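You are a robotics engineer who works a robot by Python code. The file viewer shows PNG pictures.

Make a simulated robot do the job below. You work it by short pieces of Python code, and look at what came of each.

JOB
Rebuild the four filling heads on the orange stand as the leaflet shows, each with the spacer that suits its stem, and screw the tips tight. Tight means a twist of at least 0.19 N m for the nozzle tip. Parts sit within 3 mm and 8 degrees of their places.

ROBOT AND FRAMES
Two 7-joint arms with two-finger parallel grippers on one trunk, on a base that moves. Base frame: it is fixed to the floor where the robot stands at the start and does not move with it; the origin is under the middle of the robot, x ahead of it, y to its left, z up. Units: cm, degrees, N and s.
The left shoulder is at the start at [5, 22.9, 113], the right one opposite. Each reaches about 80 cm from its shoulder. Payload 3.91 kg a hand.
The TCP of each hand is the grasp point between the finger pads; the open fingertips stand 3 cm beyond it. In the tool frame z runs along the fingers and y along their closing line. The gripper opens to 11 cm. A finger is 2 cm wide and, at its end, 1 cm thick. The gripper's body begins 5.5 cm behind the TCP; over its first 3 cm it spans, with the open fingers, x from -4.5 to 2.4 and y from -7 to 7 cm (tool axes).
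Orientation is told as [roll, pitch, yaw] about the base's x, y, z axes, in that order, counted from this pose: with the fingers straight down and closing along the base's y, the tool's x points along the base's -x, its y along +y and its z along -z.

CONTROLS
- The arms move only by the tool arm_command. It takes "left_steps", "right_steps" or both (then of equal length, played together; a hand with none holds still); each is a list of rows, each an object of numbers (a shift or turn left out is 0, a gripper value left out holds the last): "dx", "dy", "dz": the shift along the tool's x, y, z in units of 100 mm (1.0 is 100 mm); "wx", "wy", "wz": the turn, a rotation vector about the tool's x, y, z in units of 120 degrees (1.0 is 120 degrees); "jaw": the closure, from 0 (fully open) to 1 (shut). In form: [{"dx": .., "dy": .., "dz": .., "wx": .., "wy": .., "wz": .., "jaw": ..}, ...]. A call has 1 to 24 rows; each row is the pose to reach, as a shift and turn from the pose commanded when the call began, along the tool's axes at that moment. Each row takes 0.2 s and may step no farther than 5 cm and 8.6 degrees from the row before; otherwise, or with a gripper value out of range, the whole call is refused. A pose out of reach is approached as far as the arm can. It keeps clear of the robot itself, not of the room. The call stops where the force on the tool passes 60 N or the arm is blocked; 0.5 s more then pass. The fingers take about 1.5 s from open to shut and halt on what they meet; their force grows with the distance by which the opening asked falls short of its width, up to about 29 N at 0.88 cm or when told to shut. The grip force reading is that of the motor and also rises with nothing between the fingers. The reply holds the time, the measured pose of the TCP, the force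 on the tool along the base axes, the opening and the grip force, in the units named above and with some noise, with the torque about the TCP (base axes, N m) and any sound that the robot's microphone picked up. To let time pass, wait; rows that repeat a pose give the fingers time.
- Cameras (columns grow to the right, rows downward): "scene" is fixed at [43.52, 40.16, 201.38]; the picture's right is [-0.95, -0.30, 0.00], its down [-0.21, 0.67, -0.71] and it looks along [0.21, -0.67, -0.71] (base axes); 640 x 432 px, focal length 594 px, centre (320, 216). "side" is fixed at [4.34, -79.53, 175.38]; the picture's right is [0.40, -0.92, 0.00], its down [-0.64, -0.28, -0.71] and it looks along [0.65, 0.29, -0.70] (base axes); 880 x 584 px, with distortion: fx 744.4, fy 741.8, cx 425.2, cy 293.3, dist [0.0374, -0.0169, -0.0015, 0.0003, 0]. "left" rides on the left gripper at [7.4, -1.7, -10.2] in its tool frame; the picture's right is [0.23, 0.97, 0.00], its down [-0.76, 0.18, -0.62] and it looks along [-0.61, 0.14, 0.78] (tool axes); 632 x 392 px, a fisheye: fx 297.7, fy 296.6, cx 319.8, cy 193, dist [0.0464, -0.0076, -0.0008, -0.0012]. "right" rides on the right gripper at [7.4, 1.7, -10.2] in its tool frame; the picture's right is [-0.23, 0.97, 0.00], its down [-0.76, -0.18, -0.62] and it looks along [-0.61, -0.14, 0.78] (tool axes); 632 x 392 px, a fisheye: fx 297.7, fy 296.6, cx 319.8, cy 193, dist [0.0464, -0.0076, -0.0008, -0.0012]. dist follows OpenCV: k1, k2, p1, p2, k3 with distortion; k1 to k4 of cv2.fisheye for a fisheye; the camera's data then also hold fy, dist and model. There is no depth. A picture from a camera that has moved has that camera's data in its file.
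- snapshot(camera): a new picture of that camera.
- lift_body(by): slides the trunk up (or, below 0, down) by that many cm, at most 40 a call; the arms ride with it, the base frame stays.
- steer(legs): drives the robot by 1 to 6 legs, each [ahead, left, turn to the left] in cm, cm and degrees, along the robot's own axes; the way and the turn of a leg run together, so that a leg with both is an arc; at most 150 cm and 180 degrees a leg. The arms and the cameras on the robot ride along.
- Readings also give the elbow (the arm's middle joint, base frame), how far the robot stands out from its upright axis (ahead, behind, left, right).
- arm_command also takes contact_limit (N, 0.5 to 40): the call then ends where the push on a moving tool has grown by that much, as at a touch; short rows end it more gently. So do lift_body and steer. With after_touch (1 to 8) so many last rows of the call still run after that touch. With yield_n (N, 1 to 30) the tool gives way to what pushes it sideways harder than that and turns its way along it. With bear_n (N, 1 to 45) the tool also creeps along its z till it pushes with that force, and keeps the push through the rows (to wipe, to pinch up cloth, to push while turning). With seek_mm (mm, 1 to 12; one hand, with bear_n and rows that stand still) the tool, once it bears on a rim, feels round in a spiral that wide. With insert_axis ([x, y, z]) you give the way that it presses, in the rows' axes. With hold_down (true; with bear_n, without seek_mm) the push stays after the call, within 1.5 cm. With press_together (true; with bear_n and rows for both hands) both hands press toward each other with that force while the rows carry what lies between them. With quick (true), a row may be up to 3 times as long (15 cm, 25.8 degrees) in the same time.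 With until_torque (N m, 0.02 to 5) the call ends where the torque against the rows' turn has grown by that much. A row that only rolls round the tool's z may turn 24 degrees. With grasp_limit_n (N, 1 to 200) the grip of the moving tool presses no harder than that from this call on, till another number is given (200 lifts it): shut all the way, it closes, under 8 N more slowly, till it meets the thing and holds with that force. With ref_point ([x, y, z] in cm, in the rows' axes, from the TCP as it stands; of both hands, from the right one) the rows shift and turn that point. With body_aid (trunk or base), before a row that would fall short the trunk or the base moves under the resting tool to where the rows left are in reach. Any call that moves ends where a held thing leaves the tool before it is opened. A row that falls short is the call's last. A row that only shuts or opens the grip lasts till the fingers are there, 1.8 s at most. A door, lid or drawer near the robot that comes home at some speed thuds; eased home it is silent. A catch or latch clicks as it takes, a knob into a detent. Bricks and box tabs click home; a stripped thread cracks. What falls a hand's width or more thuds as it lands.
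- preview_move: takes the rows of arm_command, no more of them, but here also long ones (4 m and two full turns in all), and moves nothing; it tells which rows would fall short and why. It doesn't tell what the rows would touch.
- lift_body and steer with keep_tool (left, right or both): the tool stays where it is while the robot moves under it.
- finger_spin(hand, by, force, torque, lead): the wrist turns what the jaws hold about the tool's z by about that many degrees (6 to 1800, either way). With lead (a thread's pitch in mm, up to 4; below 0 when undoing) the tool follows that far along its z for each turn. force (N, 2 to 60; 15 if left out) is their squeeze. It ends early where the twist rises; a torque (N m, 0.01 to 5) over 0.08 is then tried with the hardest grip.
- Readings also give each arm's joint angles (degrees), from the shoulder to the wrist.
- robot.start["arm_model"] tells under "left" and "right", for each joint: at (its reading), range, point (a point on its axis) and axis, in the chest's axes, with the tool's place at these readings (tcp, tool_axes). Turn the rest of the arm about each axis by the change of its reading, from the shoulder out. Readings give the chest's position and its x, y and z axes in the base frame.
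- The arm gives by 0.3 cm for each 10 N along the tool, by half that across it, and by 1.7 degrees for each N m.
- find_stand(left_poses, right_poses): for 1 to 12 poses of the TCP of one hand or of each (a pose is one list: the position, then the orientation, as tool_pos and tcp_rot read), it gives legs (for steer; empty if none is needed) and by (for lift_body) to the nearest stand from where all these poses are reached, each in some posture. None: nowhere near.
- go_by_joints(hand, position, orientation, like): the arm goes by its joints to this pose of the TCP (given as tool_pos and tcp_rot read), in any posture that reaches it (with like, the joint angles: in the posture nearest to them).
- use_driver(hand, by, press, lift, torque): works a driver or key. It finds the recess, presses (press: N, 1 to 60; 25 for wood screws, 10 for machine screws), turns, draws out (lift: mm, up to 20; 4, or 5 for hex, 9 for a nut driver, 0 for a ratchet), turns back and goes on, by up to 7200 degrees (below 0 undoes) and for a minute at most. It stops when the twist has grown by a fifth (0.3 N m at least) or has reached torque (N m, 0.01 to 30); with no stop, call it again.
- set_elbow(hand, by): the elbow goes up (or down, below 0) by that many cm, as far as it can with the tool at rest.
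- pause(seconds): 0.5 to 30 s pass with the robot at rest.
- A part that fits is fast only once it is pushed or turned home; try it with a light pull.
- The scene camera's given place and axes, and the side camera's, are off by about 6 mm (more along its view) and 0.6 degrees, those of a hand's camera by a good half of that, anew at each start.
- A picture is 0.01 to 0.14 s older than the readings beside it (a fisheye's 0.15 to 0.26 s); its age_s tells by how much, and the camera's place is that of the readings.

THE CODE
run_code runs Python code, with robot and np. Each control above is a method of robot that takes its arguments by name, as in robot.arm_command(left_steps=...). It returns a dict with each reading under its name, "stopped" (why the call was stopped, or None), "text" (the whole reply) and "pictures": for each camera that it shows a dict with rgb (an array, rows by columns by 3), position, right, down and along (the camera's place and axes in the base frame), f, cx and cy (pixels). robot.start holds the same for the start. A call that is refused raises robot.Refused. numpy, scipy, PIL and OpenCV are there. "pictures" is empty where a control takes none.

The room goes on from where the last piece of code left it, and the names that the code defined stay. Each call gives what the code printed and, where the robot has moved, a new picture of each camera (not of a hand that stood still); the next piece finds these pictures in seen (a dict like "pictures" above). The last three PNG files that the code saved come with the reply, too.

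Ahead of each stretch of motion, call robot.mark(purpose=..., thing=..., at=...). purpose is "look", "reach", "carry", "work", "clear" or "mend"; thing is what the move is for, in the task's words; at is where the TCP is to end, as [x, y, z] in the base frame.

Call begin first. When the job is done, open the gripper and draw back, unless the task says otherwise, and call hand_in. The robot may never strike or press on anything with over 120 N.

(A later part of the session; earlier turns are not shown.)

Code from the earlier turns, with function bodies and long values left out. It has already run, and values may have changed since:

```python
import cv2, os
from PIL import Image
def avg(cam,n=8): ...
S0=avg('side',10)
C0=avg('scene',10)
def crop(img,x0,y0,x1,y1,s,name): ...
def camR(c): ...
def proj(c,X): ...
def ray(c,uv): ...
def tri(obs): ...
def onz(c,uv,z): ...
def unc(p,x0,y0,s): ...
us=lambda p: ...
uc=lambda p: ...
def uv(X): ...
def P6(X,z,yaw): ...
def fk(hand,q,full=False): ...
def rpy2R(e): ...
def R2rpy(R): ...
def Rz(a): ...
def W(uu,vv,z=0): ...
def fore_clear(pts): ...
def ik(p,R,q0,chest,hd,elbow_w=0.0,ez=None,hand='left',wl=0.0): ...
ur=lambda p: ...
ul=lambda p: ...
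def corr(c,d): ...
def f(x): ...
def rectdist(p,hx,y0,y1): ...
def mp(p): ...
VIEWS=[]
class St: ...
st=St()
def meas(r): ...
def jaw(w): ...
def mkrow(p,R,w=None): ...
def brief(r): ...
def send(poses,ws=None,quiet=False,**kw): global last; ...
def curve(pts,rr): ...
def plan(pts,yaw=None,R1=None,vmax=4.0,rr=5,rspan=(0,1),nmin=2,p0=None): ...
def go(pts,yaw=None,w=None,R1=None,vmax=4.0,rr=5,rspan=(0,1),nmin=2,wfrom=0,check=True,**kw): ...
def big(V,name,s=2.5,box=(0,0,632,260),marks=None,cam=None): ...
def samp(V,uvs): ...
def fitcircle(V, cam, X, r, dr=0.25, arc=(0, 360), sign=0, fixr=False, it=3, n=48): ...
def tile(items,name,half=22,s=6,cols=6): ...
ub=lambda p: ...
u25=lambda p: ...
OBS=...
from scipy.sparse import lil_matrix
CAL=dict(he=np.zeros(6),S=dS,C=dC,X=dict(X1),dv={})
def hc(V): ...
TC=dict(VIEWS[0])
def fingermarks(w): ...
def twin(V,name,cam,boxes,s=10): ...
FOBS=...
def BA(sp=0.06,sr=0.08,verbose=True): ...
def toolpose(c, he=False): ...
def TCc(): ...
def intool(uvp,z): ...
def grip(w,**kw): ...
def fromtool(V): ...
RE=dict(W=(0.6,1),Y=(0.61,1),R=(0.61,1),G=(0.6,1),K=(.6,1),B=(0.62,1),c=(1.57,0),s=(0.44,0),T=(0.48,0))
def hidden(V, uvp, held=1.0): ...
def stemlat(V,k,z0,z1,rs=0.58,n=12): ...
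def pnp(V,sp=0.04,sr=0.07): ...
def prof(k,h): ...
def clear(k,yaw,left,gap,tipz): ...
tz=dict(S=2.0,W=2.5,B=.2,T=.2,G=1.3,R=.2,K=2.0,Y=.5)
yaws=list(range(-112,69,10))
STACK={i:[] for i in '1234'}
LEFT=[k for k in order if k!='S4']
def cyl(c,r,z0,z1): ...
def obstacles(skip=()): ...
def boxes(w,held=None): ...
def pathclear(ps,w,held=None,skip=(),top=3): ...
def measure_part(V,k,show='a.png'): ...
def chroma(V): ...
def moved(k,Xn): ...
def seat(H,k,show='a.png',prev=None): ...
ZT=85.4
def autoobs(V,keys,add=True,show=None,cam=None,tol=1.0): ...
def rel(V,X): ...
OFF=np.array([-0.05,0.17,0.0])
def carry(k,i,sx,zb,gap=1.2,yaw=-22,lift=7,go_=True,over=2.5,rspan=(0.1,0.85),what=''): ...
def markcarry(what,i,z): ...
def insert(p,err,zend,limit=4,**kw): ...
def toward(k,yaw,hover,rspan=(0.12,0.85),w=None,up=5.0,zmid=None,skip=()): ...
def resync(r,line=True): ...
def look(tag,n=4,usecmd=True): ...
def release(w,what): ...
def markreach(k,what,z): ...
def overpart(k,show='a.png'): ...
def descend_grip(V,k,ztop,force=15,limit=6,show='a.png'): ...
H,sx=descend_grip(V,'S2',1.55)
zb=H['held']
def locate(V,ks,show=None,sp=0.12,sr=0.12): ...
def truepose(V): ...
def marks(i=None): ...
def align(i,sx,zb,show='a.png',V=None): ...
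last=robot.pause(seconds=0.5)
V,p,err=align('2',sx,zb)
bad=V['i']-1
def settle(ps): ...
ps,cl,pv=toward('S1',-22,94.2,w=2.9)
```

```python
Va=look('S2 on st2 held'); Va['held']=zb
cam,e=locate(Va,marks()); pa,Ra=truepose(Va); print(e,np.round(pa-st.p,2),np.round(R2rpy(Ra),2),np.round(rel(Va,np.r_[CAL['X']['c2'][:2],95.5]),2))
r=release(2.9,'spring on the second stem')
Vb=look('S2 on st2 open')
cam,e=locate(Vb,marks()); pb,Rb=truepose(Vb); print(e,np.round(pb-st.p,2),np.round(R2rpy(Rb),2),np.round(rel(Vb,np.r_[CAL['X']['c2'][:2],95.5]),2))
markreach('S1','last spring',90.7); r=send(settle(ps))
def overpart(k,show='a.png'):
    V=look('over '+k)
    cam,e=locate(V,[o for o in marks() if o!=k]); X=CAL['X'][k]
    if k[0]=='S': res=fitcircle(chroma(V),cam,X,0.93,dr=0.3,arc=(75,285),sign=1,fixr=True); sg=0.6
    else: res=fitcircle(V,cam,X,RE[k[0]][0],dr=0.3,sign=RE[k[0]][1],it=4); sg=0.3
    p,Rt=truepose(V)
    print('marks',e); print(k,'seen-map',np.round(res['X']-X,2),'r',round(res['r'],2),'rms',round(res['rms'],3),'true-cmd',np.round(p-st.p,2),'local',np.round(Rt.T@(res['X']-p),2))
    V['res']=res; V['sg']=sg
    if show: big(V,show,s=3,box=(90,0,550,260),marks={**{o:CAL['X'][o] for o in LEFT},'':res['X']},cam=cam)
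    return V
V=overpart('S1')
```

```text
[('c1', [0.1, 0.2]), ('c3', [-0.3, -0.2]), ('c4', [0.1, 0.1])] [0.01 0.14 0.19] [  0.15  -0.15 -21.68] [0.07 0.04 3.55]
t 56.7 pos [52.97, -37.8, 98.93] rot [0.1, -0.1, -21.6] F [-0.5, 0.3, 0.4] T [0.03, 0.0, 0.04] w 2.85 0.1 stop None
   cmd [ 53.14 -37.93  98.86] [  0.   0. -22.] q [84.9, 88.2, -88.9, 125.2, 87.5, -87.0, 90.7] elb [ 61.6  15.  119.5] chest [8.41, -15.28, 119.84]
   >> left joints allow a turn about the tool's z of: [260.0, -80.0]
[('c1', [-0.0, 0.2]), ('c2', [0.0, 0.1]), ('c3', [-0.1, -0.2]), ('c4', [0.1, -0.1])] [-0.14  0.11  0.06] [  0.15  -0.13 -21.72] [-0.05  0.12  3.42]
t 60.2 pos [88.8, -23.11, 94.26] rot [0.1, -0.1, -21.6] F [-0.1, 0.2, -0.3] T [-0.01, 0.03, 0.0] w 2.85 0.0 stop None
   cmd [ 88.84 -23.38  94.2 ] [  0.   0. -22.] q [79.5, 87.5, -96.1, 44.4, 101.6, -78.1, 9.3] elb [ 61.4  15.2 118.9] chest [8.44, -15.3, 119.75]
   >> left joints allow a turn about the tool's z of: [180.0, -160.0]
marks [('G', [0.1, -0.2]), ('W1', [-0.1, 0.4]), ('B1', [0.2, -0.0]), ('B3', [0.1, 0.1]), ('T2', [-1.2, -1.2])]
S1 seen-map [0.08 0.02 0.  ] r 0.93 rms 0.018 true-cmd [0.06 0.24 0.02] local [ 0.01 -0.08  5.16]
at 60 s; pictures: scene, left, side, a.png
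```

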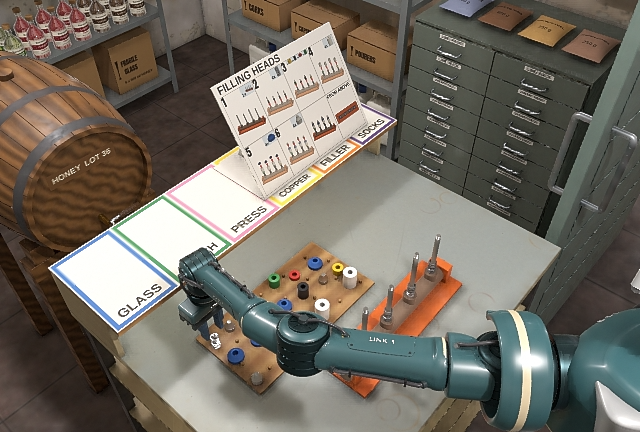

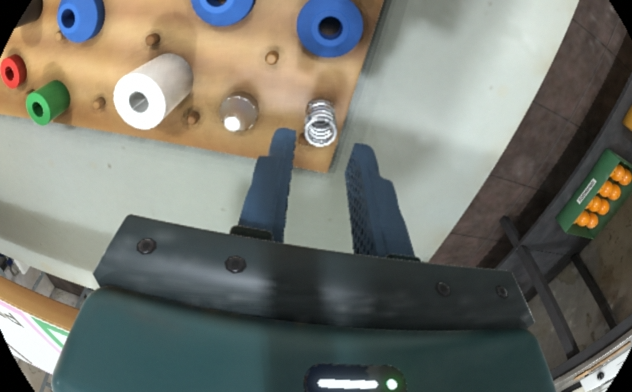

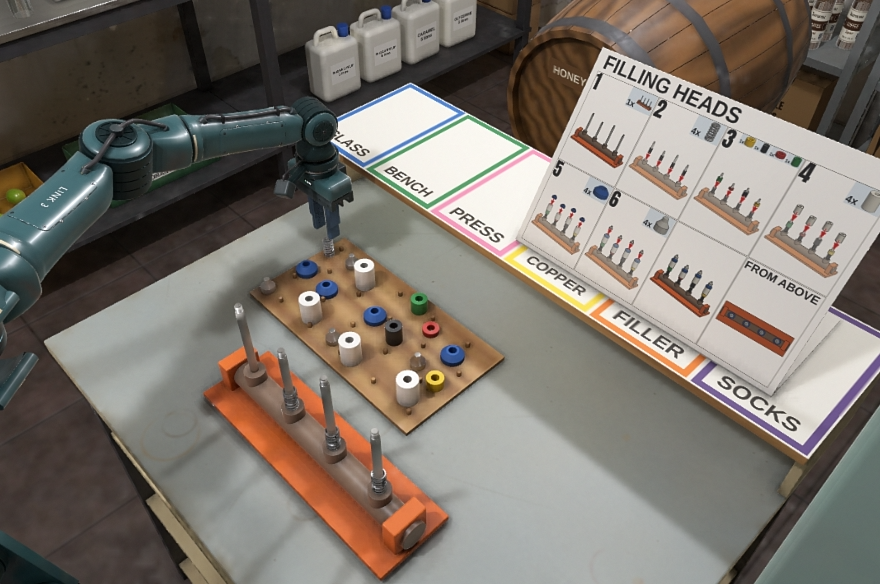

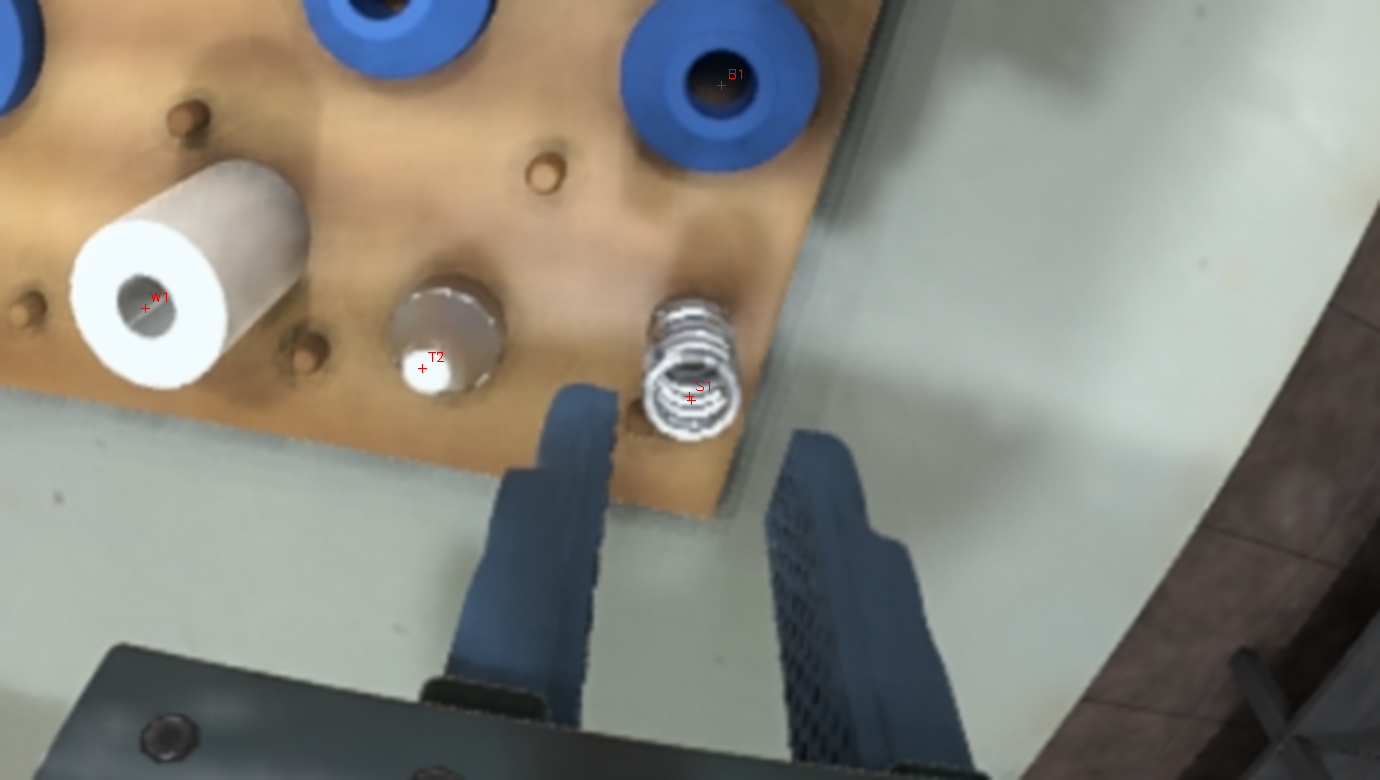

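```python
LAG={1,2,3,6,8,10,12,16}
def BA(sp=0.07,sr=0.08,verbose=True):
    vs=sorted({o[0] for o in OBS if not isinstance(o[0],str)}); ks=list(CAL['X'])
    x0=np.r_[CAL['he'],CAL['S'],CAL['C'],np.concatenate([CAL['dv'].get(i,np.zeros(6)) for i in vs]),np.concatenate([CAL['X'][k] for k in ks]),CAL['fg']]
    o0=18+6*len(vs); ki={k:i for i,k in enumerate(ks)}
    grp={}
    for o in OBS: grp.setdefault(o[0],[]).append(o)
    G={n:(np.array([ki[o[1]] for o in g]),np.array([o[2] for o in g]),np.array([o[3] for o in g])) for n,g in grp.items()}
    fp=np.array([o[3] for o in FOBS]); sv=np.concatenate([np.array([sr]*3+[sp]*3)*(2.2 if n in LAG else 1) for n in vs])
    small={n:{a:b for a,b in (S0 if n=='S' else C0 if n=='C' else VIEWS[n]).items() if a in('position','right','down','along','f','fy','cx','cy','dist','model')} for n in G}
    cache={}
    def cam(x,n):
        d=x[6:12] if n=='S' else x[12:18] if n=='C' else x[:6]+x[18+6*vs.index(n):24+6*vs.index(n)]
        return corr(small[n],d)
    def fres(x): return proj(corr(TC,x[:6]),[[a*(1+x[-1]),b*(w/2+x[-2]),3.0] for w,a,b,_ in FOBS])-fp
    groups=(['W1','W2','W3','W4'],['B1','B2','B3','B4'],['tc1','tc2','tc3','tc4'],['c1','c2','c3','c4'],['T1','T2','T3','T4'],['S1','S2','S3','S4'])
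    def blocks(x):
        Xs=x[o0:-2].reshape(-1,3); r=[]
        for n,(ii,pp,ss) in G.items(): r.append(((proj(cam(x,n),Xs[ii])-pp)/ss[:,None]).ravel())
        r.append(fres(x).ravel()/0.4); r.append(x[-2:]/0.1)
        r.append(x[:6]/[.3,.3,.3,.3,.3,.4]); r.append(x[6:18]/([.4,.4,.4,.4,.4,.8]*2)); r.append(x[18:o0]/sv)
        for g in groups: z=Xs[[ki[k] for k in g],2]; r.append((z-z.mean())/0.02)
        for i in '1234': r.append((Xs[ki['c'+i],:2]-Xs[ki['st'+i],:2])/0.015)
        cc=Xs[[ki['c'+i] for i in '1234']]; r.append(np.diff(cc[:,:2],2,axis=0).ravel()/0.015)
        tt=Xs[[ki['st'+i] for i in '2413'],2]; r.append(np.diff(tt,2)/0.02)
        return np.concatenate(r)
    # sparsity from one probe per column group
    f0=blocks(x0); Sp=lil_matrix((len(f0),len(x0)),dtype=int); row=0
    for n,(ii,pp,ss) in G.items():
        cols=list(range(6,12)) if n=='S' else list(range(12,18)) if n=='C' else list(range(6))+list(range(18+6*vs.index(n),24+6*vs.index(n)))
        for j,i in enumerate(ii):
            for c_ in cols+[o0+3*i,o0+3*i+1,o0+3*i+2]: Sp[row+2*j,c_]=1; Sp[row+2*j+1,c_]=1
        row+=2*len(ii)
    nf=2*len(FOBS); Sp[row:row+nf,:6]=1; Sp[row:row+nf,-2:]=1; row+=nf
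    Sp[row,len(x0)-2]=1; Sp[row+1,len(x0)-1]=1; row+=2
    for j in range(o0): Sp[row+j,j]=1
    row+=o0
    for g in groups:
        for k in g: Sp[row:row+4,o0+3*ki[k]+2]=1
        row+=4
    for i in '1234':
        for k in('c'+i,'st'+i): Sp[row:,o0+3*ki[k]:o0+3*ki[k]+3]=1
    from scipy.optimize._numdiff import approx_derivative, group_columns
    Sp=Sp.tocsr(); gc=group_columns(Sp); x=x0.copy()
    for it in range(12):
        r=blocks(x); J=approx_derivative(blocks,x,method='2-point',abs_step=1e-5,f0=r,sparsity=(Sp,gc)).toarray()
        w=(1+r*r)**-0.5; A=J.T@(J*w[:,None]); dx=-np.linalg.solve(A+1e-6*np.eye(len(x)),J.T@(w*r)); x=x+dx
        if np.abs(dx).max()<2e-3: break
    CAL.update(he=x[:6],S=x[6:12],C=x[12:18],fg=x[-2:],X={k:x[o0+3*i:o0+3*i+3] for i,k in enumerate(ks)},dv={n:x[18+6*j:24+6*j] for j,n in enumerate(vs)})
    if verbose:
        sd=np.sqrt(np.diag(np.linalg.inv(A+1e-6*np.eye(len(x)))))
        print('chi2',round(float((w*r*r).sum()),1),'n',len(r)-len(x),'he',np.round(x[:6],3),'sd',np.round(sd[:6],3),'fg',np.round(x[-2:],3))
        for k in ['st1','st2','st3','st4','c1','S4','W3','T1','B1','tc1']: print(k,np.round(CAL['X'][k],2),np.round(sd[o0+3*ki[k]:o0+3*ki[k]+3],2))
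import time; t0=time.time(); BA(); print(time.time()-t0)
def descend_grip(V,k,ztop,force=15,limit=6,show='a.png'):
    OBS.append((V['i'],k,V['res']['uv'],V['sg'])); BA(verbose=False)
    p,Rt=truepose(V); cam=corr(V,CAL['he']+CAL['dv'][V['i']]); X=onz(cam,V['res']['uv'],CAL['X'][k][2])
    tgt=X-Rt@np.array([0,0,ztop]); off=0.75*(p-st.p)+0.25*OFF; c=tgt-off
    print('local',np.round(Rt.T@(X-p),2),'true-cmd',np.round(p-st.p,2))
    r=go([[c[0],c[1],st.p[2]-1.0],c],vmax=1.5,rr=1,contact_limit=limit,check=False,quiet=True)
    if r['stopped']: brief(r); resync(r); return None,None
    r=grip(0,grasp_limit_n=force)
    LEFT.remove(k); H=look(k+' held'); H['held']=H['tp'][2]-ZT
    cam,e=locate(H,marks())
    p,Rt=truepose(H); print('marks',e,'true-cmd',np.round(p-st.p,2))
    H['ztop']=p[2]-CAL['X'][k][2]; H['held']=p[2]-ZT
    return H,seat(H,k,show=show)
H,sx=descend_grip(V,'S1',1.55)
zb=H['held']; ps,cl,pv=carry('S1','1',sx,zb)
```

```text
chi2 87.8 n 316 he [-0.01   0.004 -0.267 -0.129 -0.157 -0.263] sd [0.075 0.065 0.063 0.021 0.024 0.06 ] fg [ 0.106 -0.032]
st1 [ 56.5  -29.37 105.41] [0.04 0.04 0.06]
st2 [ 53.11 -37.71 103.77] [0.04 0.03 0.07]
st3 [ 49.72 -46.04 106.22] [0.04 0.03 0.07]
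st4 [ 46.34 -54.39 104.59] [0.04 0.04 0.06]
c1 [ 56.5  -29.36  92.03] [0.04 0.04 0.06]
S4 [ 64.28 -52.27  89.09] [0.05 0.04 0.08]
W3 [ 68.43 -38.32  90.21] [0.05 0.04 0.07]
T1 [ 76.65 -18.05  88.21] [0.05 0.05 0.07]
B1 [ 83.23 -21.77  87.53] [0.05 0.05 0.07]
tc1 [ 74.78 -15.33  85.38] [0.09 0.09 0.09]
1.0551846027374268
local [ 0.01 -0.08  5.16] true-cmd [0.02 0.26 0.06]
t 62.9 pos [88.79, -23.18, 90.59] rot [0.2, -0.1, -21.6] F [-0.3, -0.8, 0.3] T [0.02, 0.0, 0.02] w 1.9 12.6 stop None
   cmd [ 88.83 -23.42  90.6 ] [  0.   0. -22.] q [73.2, 84.8, -98.6, 41.3, 108.4, -72.4, 7.4] elb [ 61.9  13.8 117.8] chest [8.44, -15.3, 119.75]
   >> left joints allow a turn about the tool's z of: [180.0, -160.0]
marks [('W1', [-0.1, -0.0]), ('B1', [0.1, 0.0]), ('B3', [0.0, 0.1]), ('T2', [0.0, -0.2])] true-cmd [-0.03  0.21  0.07]
seat S1 [-0.024  0.     1.577] r 0.93 rms 0.009 bottom at 5.27
15 [(('pegs', 'held'), (0.7, 0)), (('st1', 'held'), (1.2, 14)), (('pegs', 'tipL'), (1.69, 0)), (('pegs', 'tipR'), (2.05, 0))] every row is in reach
at 63 s; pictures: scene, left, side, a.png
```

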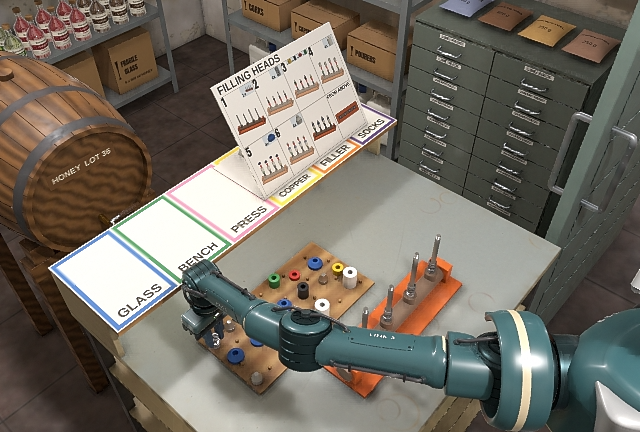

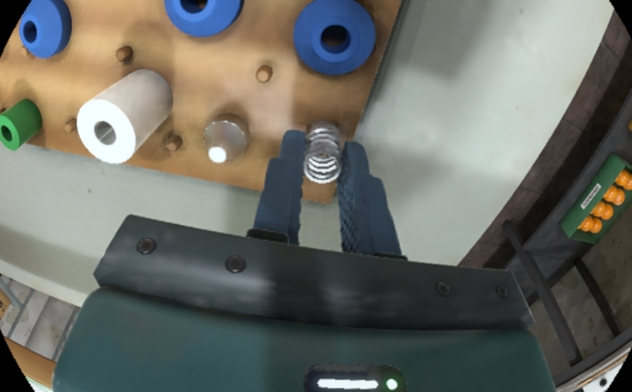

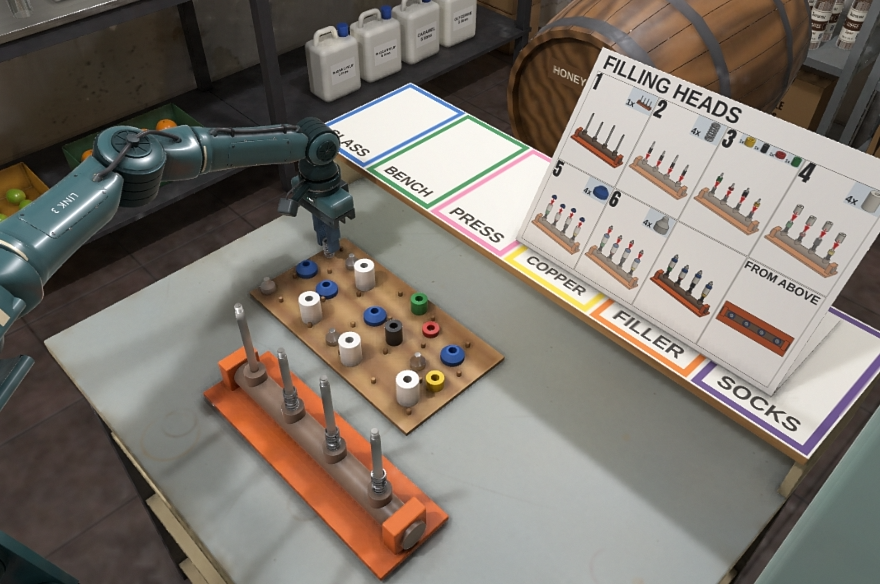

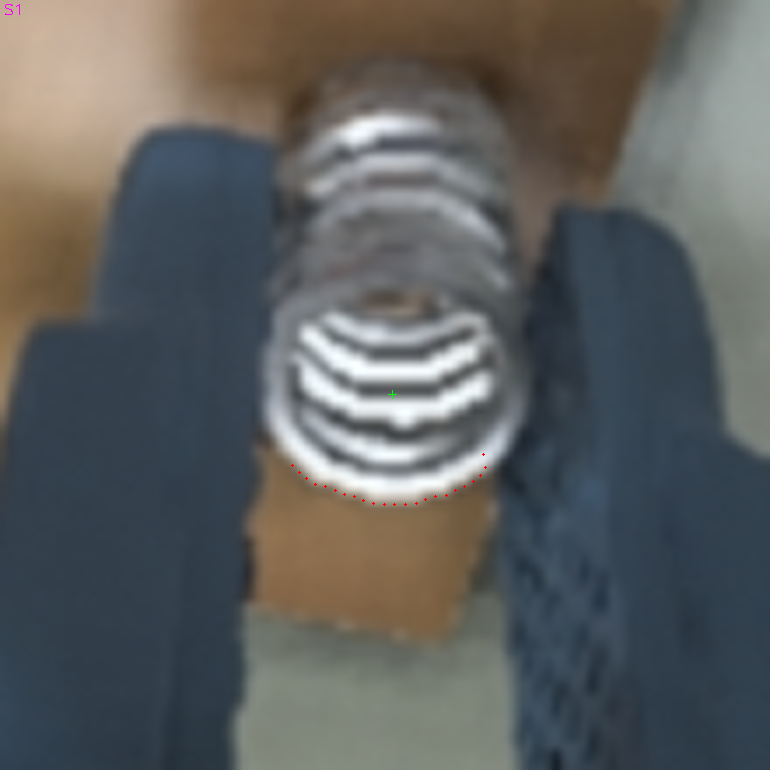

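```python
markcarry('last spring onto the left-hand stem','1',100.6)
r=send(settle(ps))
V,p,err=align('1',sx,zb)
```

```text
t 66.4 pos [56.54, -29.4, 112.07] rot [0.2, -0.1, -21.6] F [-0.2, -0.7, -0.5] T [-0.01, -0.01, 0.0] w 1.89 12.8 stop None
   cmd [ 56.53 -29.53 111.88] [  0.   0. -22.] q [69.2, 106.7, -49.1, 126.7, 107.5, -103.1, 77.8] elb [ 55.1  22.6 123.8] chest [8.44, -15.3, 119.73]
   >> left joints allow a turn about the tool's z of: [250.0, -120.0]
marks [('Y', [-0.0, 0.1]), ('W4', [-0.1, -0.0]), ('B4', [-0.0, 0.1]), ('T4', [0.2, -0.3]), ('c1', [-0.1, 0.1]), ('c2', [0.3, 0.0]), ('c3', [0.0, -0.0]), ('c4', [0.1, 0.1]), ('st2', [-0.1, -0.4]), ('st3', [-0.1, 0.1])]
true-cmd [-0.04  0.11  0.17] rot [  0.18  -0.17 -21.62] stem-part [-0.03  0.05 -1.37] edge check (array([0.12, 0.99]), -0.014, 0.586)
at 66 s; pictures: scene, left, side, a.png
```

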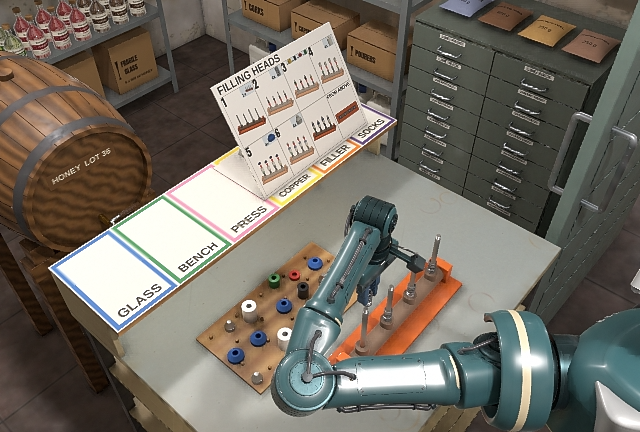

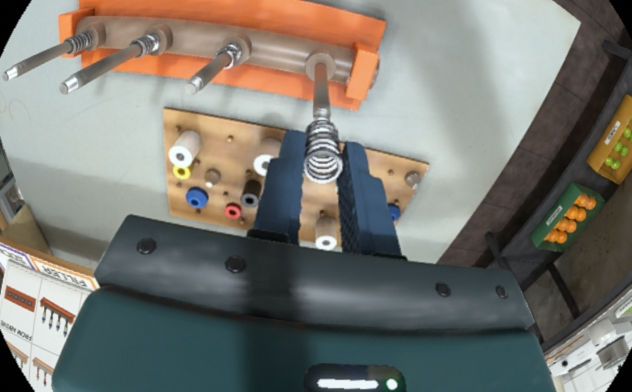

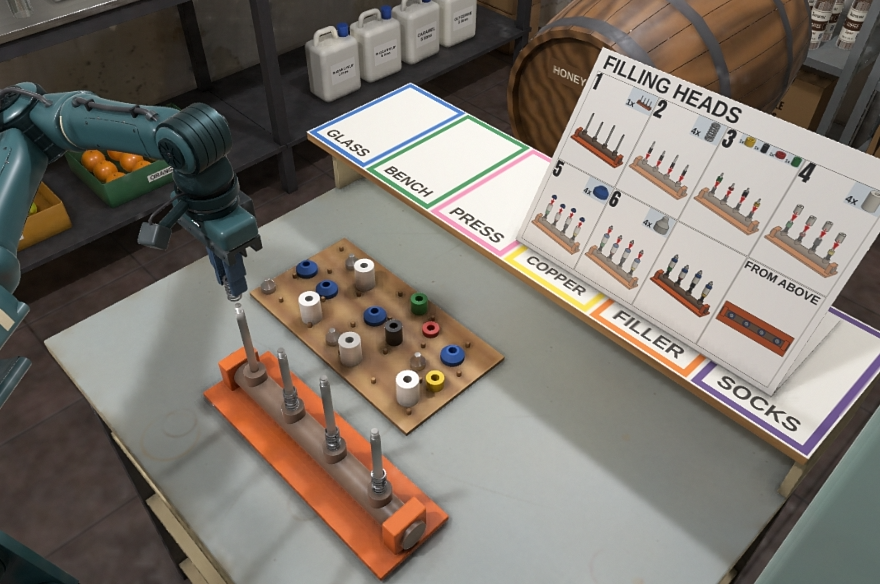

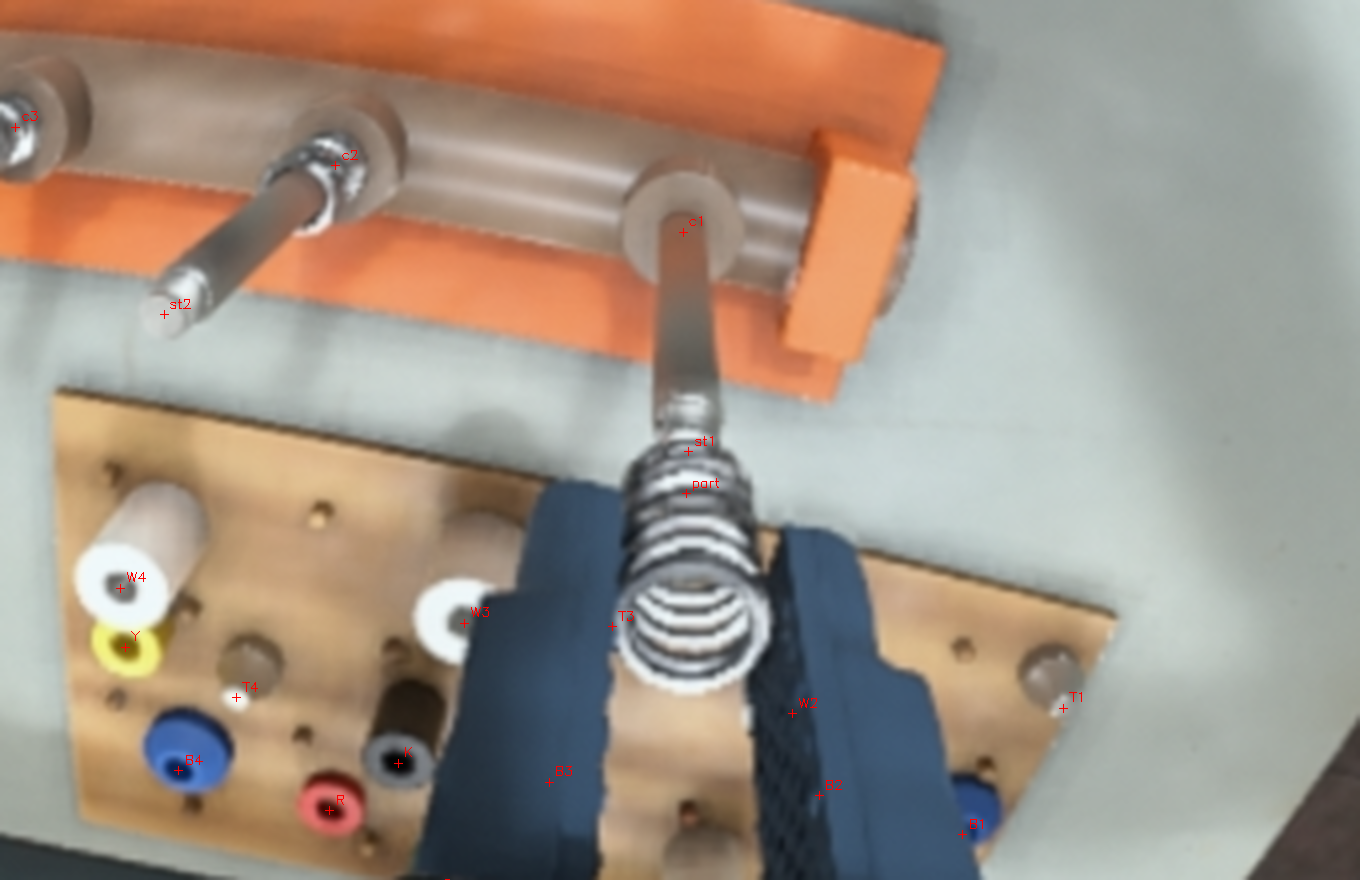

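```python
r=insert(p,err+[0.02,-0.01,0],CAL['X']['st1'][2]-4.8,limit=6)
STACK['1'].append((.95,92.06,95.7))
cC=corr(C0,CAL['C'])
for q in [(517,520),(545,425),(522,548),(590,420)]:
    d=ray(cC,unc(q,400,180,5))
    for yy in(-28.5,-31.5):
        t=(yy-cC['position'][1])/d[1]; print(q,yy,np.round(cC['position']+t*d-[28.8,-30.08,115.64],1))
left=list(LEFT)
for k in ['G','R','K','Y','W4','W3']:
    print('%-3s'%k,' '.join('%4.1f'%clear(k,y,left,0.55,tz[k[0]])[0] for y in yaws)); left.remove(k)
print('   ',' '.join('%4d'%y for y in yaws))
print({k:round(CAL['X'][k][2]-ZT,2) for k in LEFT})
ps,cl,pv=toward('G',-22,93.3,w=3.8)
```

```text
t 71.5 pos [56.55, -29.41, 100.6] rot [0.2, -0.1, -21.7] F [3.6, 0.1, 0.3] T [-0.01, -0.04, 0.02] w 1.89 12.9 stop None
   cmd [ 56.52 -29.48 100.44] [  0.   0. -22.] q [60.3, 109.5, -67.1, 131.3, 93.5, -79.9, 77.1] elb [ 54.4  22.4 124.8] chest [8.48, -15.3, 119.74]
   >> left joints allow a turn about the tool's z of: [250.0, -90.0]
(517, 520) -28.5 [4.6 1.6 7.6]
(517, 520) -31.5 [ 4.2 -1.4  4.2]
(545, 425) -28.5 [ 4.8  1.6 12.4]
(545, 425) -31.5 [ 4.4 -1.4  9.2]
(522, 548) -28.5 [4.2 1.6 6.2]
(522, 548) -31.5 [ 3.7 -1.4  2.8]
(590, 420) -28.5 [ 3.5  1.6 13.1]
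(590, 420) -31.5 [ 3.  -1.4 10. ]
G    2.7  2.2  1.7  1.3  1.0  1.0  1.1  1.1  1.0  1.0  1.2  1.6  2.1  2.6  2.9  3.0  2.9  2.8  2.7
R    0.0 -0.2 -0.4 -0.4 -0.4 -0.4 -0.4 -0.0  0.4  0.7  0.9  1.2  1.1  0.8  0.9  1.0  0.8  0.5  0.0
K    2.1  2.1  2.3  2.5  2.1  1.7  1.6  1.7  1.8  1.7  1.6  1.7  2.0  2.5  2.2  2.1  2.2  2.2  2.1
Y   -0.8 -0.8 -0.3  0.3  0.9  0.6  0.5  0.4  0.1 -0.3 -0.4 -0.4 -0.4 -0.4 -0.7 -0.9 -0.7 -0.7 -0.8
W4   2.8  2.6  2.6  2.7  2.6  2.5  2.7  3.0  3.4  4.0  4.5  4.9  5.2  5.1  4.8  4.3  3.8  3.3  2.8
W3   3.6  3.3  3.0  2.6  2.0  1.5  1.1  0.9  1.1  1.1  0.9  1.0  1.4  2.0  2.5  3.0  3.3  3.6  3.6
    -112 -102  -92  -82  -72  -62  -52  -42  -32  -22  -12   -2    8   18   28   38   48   58   68
{'G': np.float64(2.93), 'R': np.float64(1.33), 'K': np.float64(3.69), 'Y': np.float64(2.1), 'W1': np.float64(4.81), 'W2': np.float64(4.81), 'W3': np.float64(4.81), 'W4': np.float64(4.81), 'B1': np.float64(2.13), 'B2': np.float64(2.13), 'B3': np.float64(2.13), 'B4': np.float64(2.13), 'T1': np.float64(2.81), 'T2': np.float64(2.81), 'T3': np.float64(2.81), 'T4': np.float64(2.81)}
13 [(('st1', 'palm'), (0.72, 0)), (('st1', 'fR'), (1.15, 2)), (('st1', 'tipR'), (1.19, 2)), (('st1', 'tipL'), (1.4, 0)), (('st1', 'fL'), (1.4, 0))] every row is in reach
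at 71 s; pictures: scene, left, side
```

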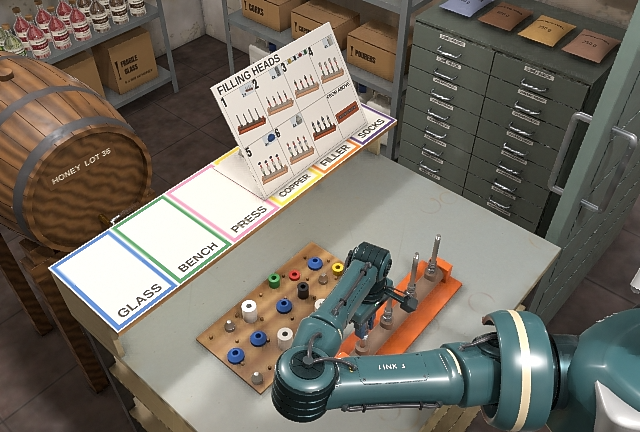

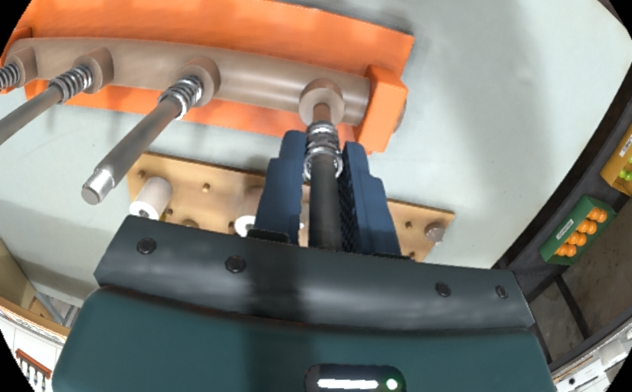

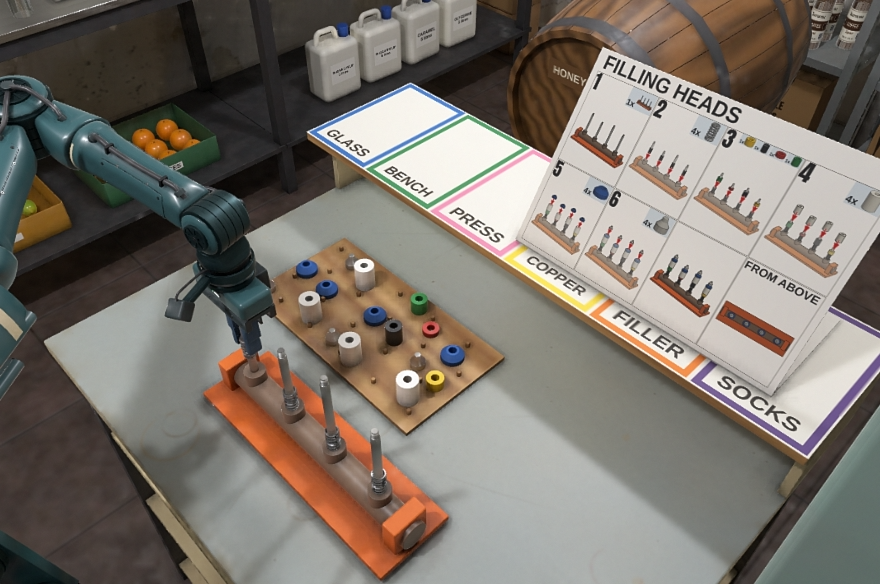

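```python
ZT=85.5
r=release(3.8,'spring on the left-hand stem')
Vb=look('S1 on st1 open')
cam,e=locate(Vb,marks()); pb,Rb=truepose(Vb); print(e,np.round(pb-st.p,2),np.round(R2rpy(Rb),2),np.round(rel(Vb,np.r_[CAL['X']['c1'][:2],97]),2))
markreach('G','green spacer',89.9); r=send(settle(ps))
V=overpart('G')
S1=avg('side',3)
a=np.hstack([S0['rgb'][290:584,195:455],S1['rgb'][290:584,195:455]])
Image.fromarray(cv2.resize(a,None,fx=3,fy=3,interpolation=cv2.INTER_LANCZOS4)).save('b.png')
```

```text
t 72.1 pos [56.43, -29.3, 100.45] rot [0.0, 0.0, -21.7] F [-0.2, 0.0, -0.5] T [0.0, 0.02, -0.02] w 3.76 0.1 stop None
   cmd [ 56.52 -29.48 100.44] [  0.   0. -22.] q [60.3, 109.7, -67.3, 131.3, 93.7, -79.6, 76.8] elb [ 54.4  22.7 124.9] chest [8.45, -15.31, 119.73]
   >> left joints allow a turn about the tool's z of: [250.0, -90.0]
[('c1', [-0.1, 0.0]), ('c2', [0.2, -0.0]), ('c3', [-0.1, -0.1])] [-0.13  0.17  0.02] [ 1.000e-02  3.000e-02 -2.175e+01] [-0.12 -0.01  3.46]
t 75.0 pos [82.55, -43.42, 93.46] rot [0.0, 0.0, -21.7] F [0.5, -0.4, -0.1] T [0.02, -0.01, -0.01] w 3.76 0.0 stop None
   cmd [ 82.62 -43.84  93.3 ] [  0.   0. -22.] q [65.2, 61.6, -56.5, 37.9, 74.1, -87.9, 26.7] elb [ 65.1   2.7 114.2] chest [8.38, -15.26, 119.98]
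   >> left joints allow a turn about the tool's z of: [200.0, -140.0]
marks [('R', [-0.1, 0.0]), ('W1', [-0.1, -0.0]), ('B1', [0.2, -0.1]), ('B2', [0.0, 0.1]), ('B3', [0.3, 0.1]), ('B4', [-0.0, -0.1]), ('T2', [-0.8, -0.1])]
G seen-map [-0.02 -0.02  0.  ] r 0.65 rms 0.006 true-cmd [-0.09  0.39  0.31] local [-0.1  -0.22  5.28]
at 75 s; pictures: scene, left, side, a.png, b.png
```

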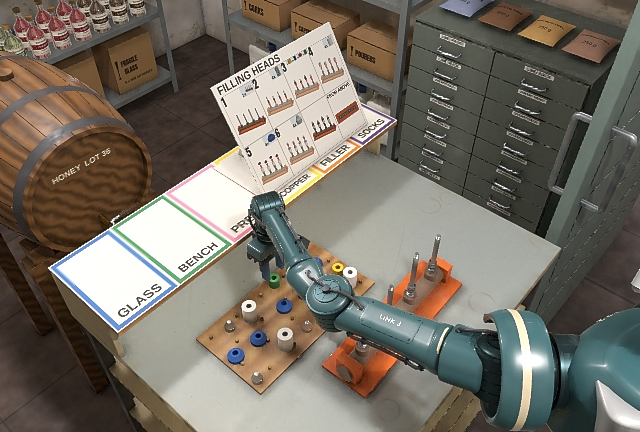

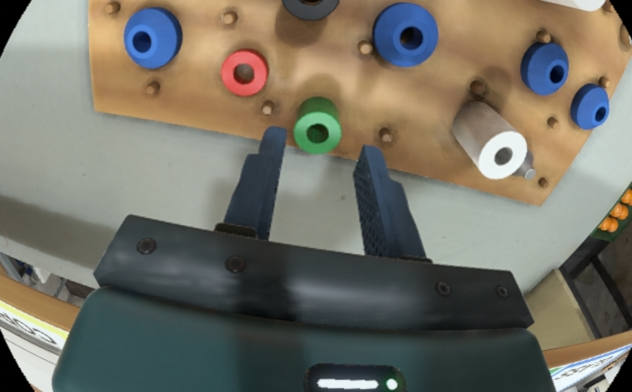

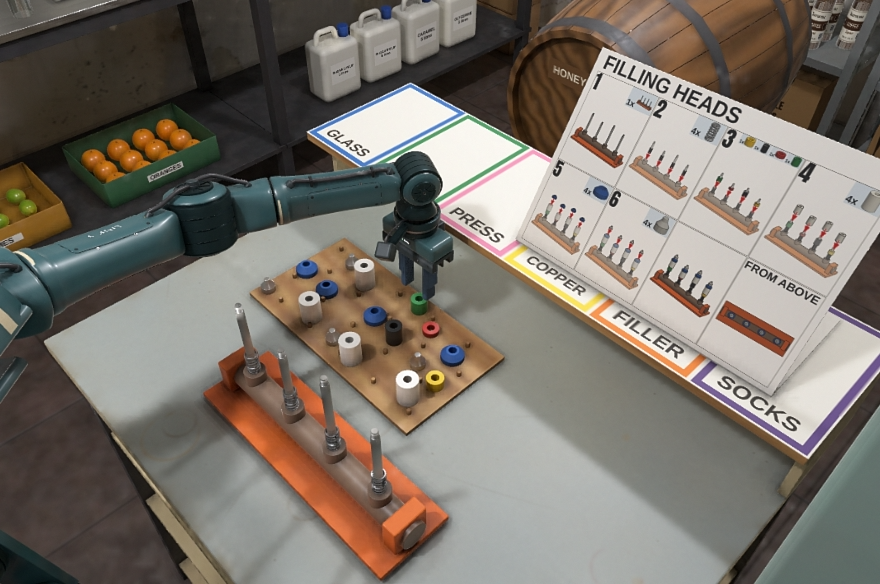

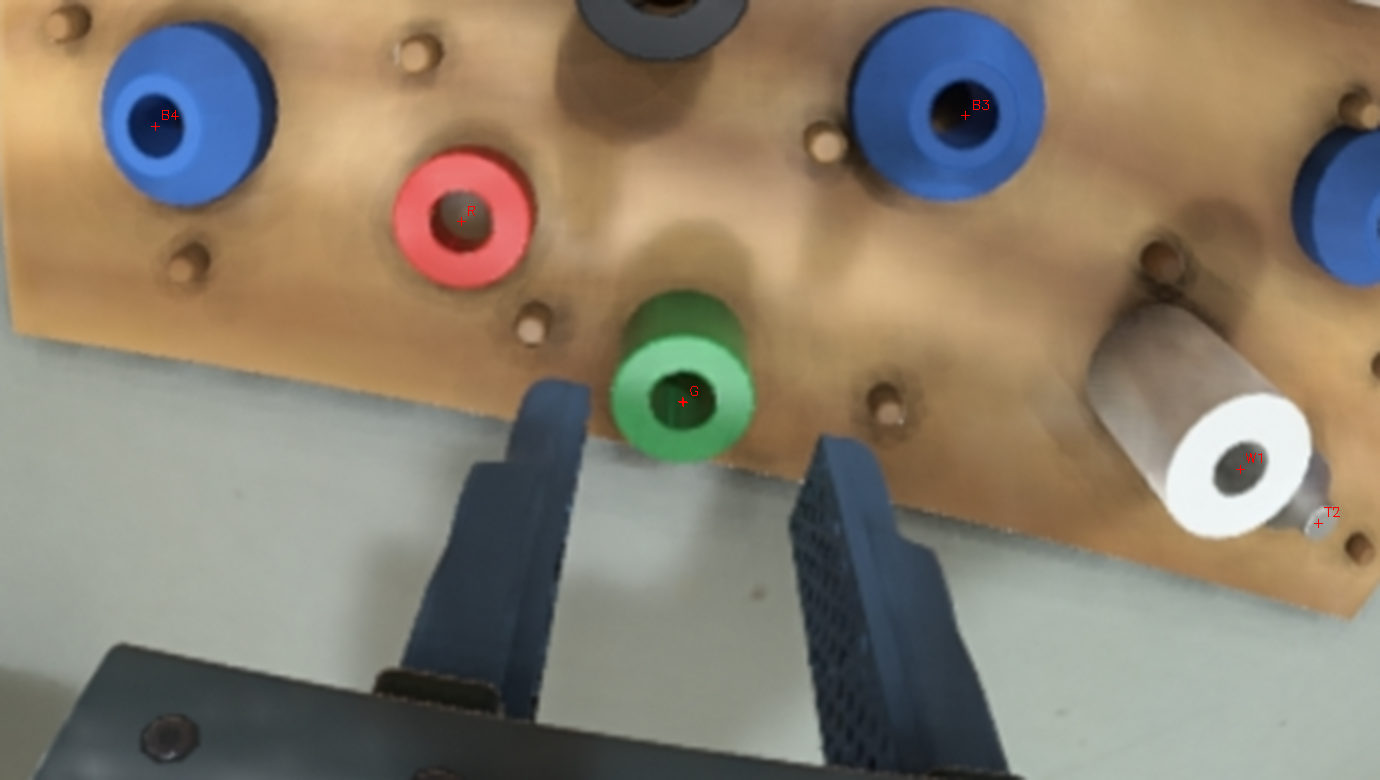

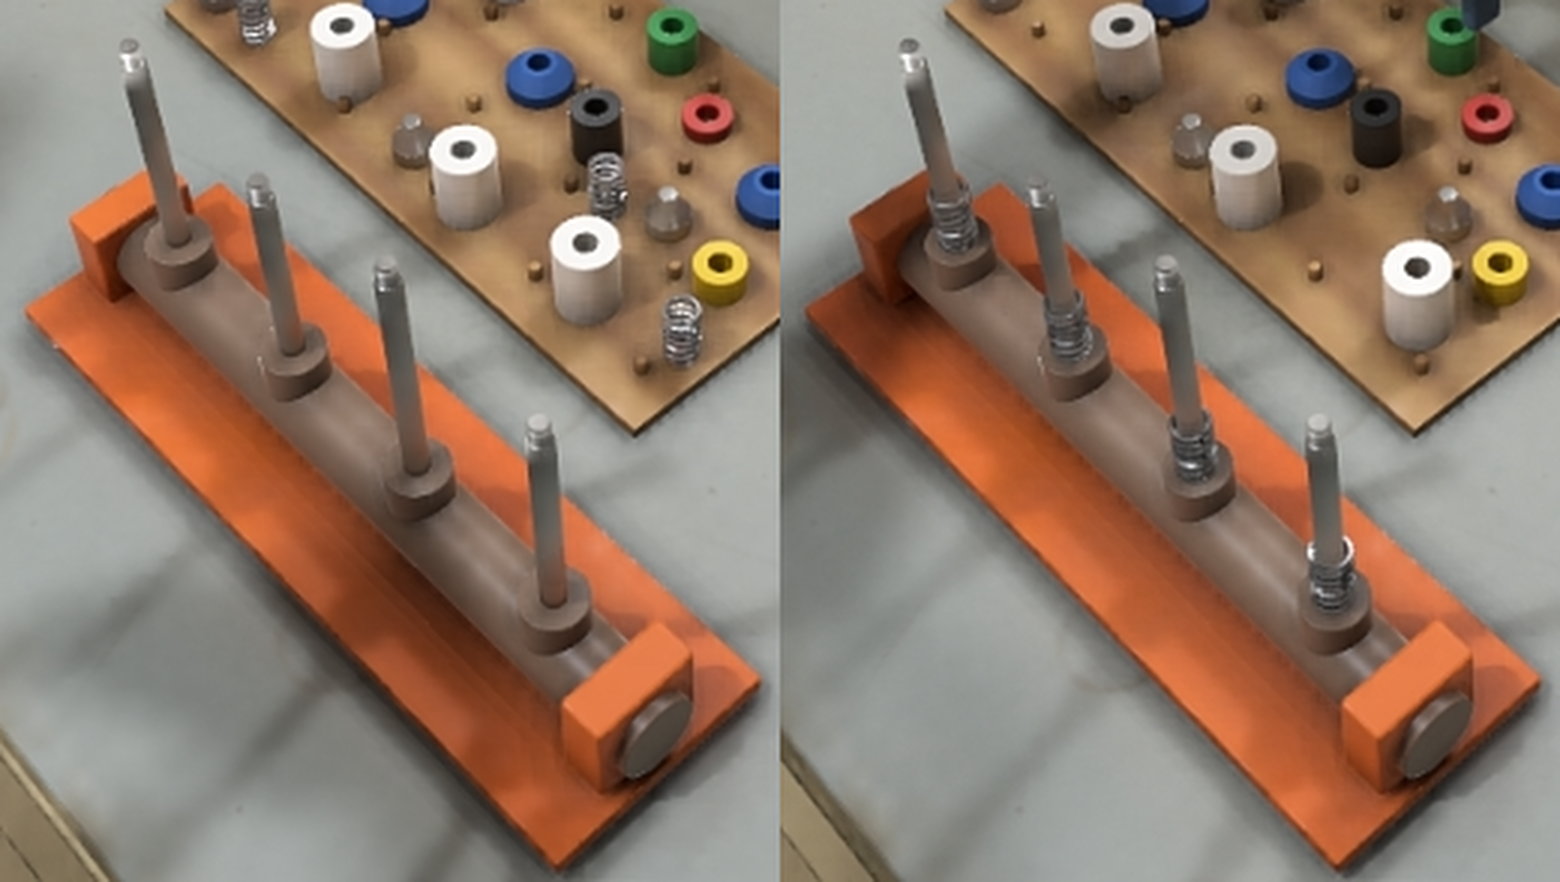

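```python
H,sx=descend_grip(V,'G',1.75)
zb=H['held']; ps,cl,pv=carry('G','1',sx,zb)
```

```text
local [-0.1  -0.22  5.27] true-cmd [-0.08  0.38  0.27]
t 78.2 pos [82.57, -43.74, 90.17] rot [-0.1, 0.2, -21.8] F [0.6, 0.0, -0.5] T [-0.02, 0.01, 0.01] w 2.54 13.4 stop None
   cmd [ 82.62 -44.02  89.85] [  0.   0. -22.] q [62.9, 58.1, -56.1, 32.1, 73.9, -83.7, 24.2] elb [ 65.4   1.3 113.2] chest [8.38, -15.25, 119.98]
   >> left joints allow a turn about the tool's z of: [190.0, -150.0]
marks [('R', [0.0, 0.1]), ('W1', [0.2, 0.0]), ('B2', [0.0, -0.1]), ('B3', [-0.1, -0.0]), ('B4', [0.1, -0.0]), ('T2', [-0.3, 0.1])] true-cmd [0.02 0.17 0.05]
seat G [ 0.142 -0.03   1.597] r 0.65 rms 0.006 bottom at 4.4
14 [(('pegs', 'tipL'), (0.74, 0)), (('st1', 'held'), (1.2, 13)), (('pegs', 'held'), (1.29, 0)), (('R', 'tipL'), (1.43, 0))] every row is in reach
at 78 s; pictures: scene, left, side, a.png
```

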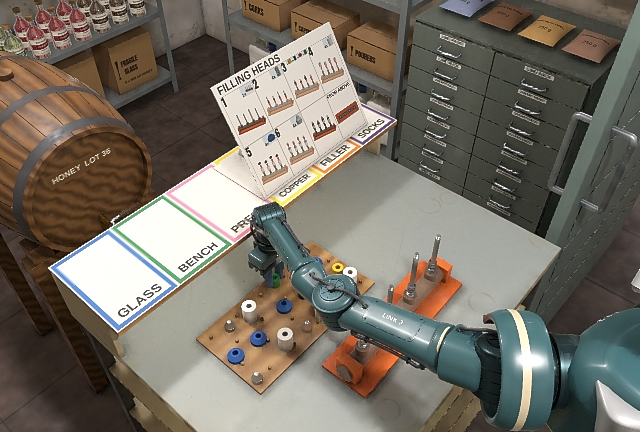

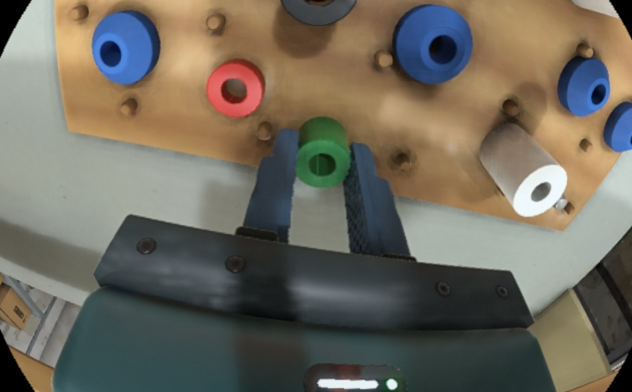

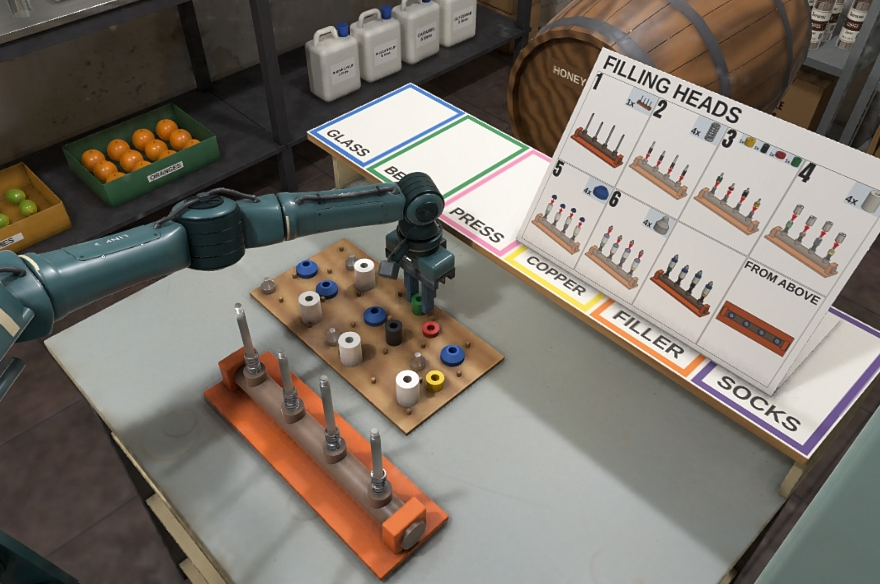

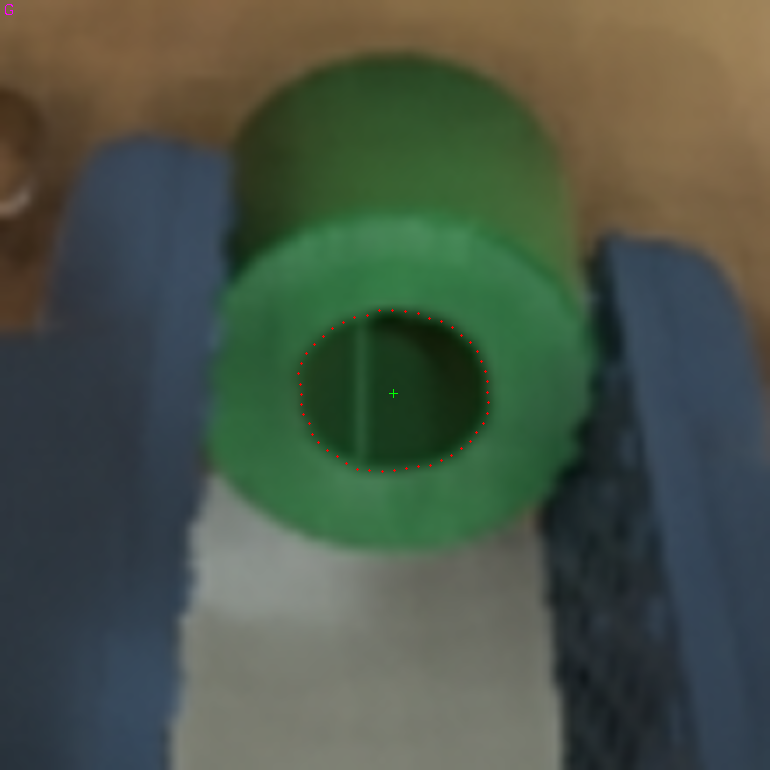

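```python
markcarry('green spacer onto the left-hand stem','1',100.6)
r=send(settle(ps))
V,p,err=align('1',sx,zb)
res=fitcircle(V,TCc(),sx,0.63,sign=1); print('seat now',np.round(res['X'],3))
```

```text
t 81.5 pos [56.66, -29.39, 111.07] rot [-0.1, 0.1, -21.8] F [-0.4, -0.4, 0.6] T [-0.04, 0.02, 0.01] w 2.54 13.8 stop None
   cmd [ 56.71 -29.57 110.99] [  0.   0. -22.] q [71.0, 106.9, -52.1, 126.7, 106.4, -102.2, 77.0] elb [ 54.9  22.3 123.3] chest [8.43, -15.31, 119.57]
   >> left joints allow a turn about the tool's z of: [250.0, -120.0]
marks [('Y', [-0.1, -0.2]), ('W4', [0.1, 0.2]), ('B4', [0.1, 0.0]), ('T1', [0.1, -0.1]), ('T4', [-0.3, -0.0]), ('c2', [0.2, 0.4]), ('c3', [0.2, 0.2]), ('c4', [0.0, -0.0]), ('st2', [-0.4, -0.4]), ('st3', [-0.1, 0.0])]
true-cmd [0.03 0.16 0.12] rot [ 3.000e-02 -1.000e-02 -2.173e+01] stem-part [-0.08  0.01 -1.32] edge check (array([0.14, 0.99]), 0.013, 0.587)
seat now [ 0.134 -0.033  1.597]
at 82 s; pictures: scene, left, side, a.png
```

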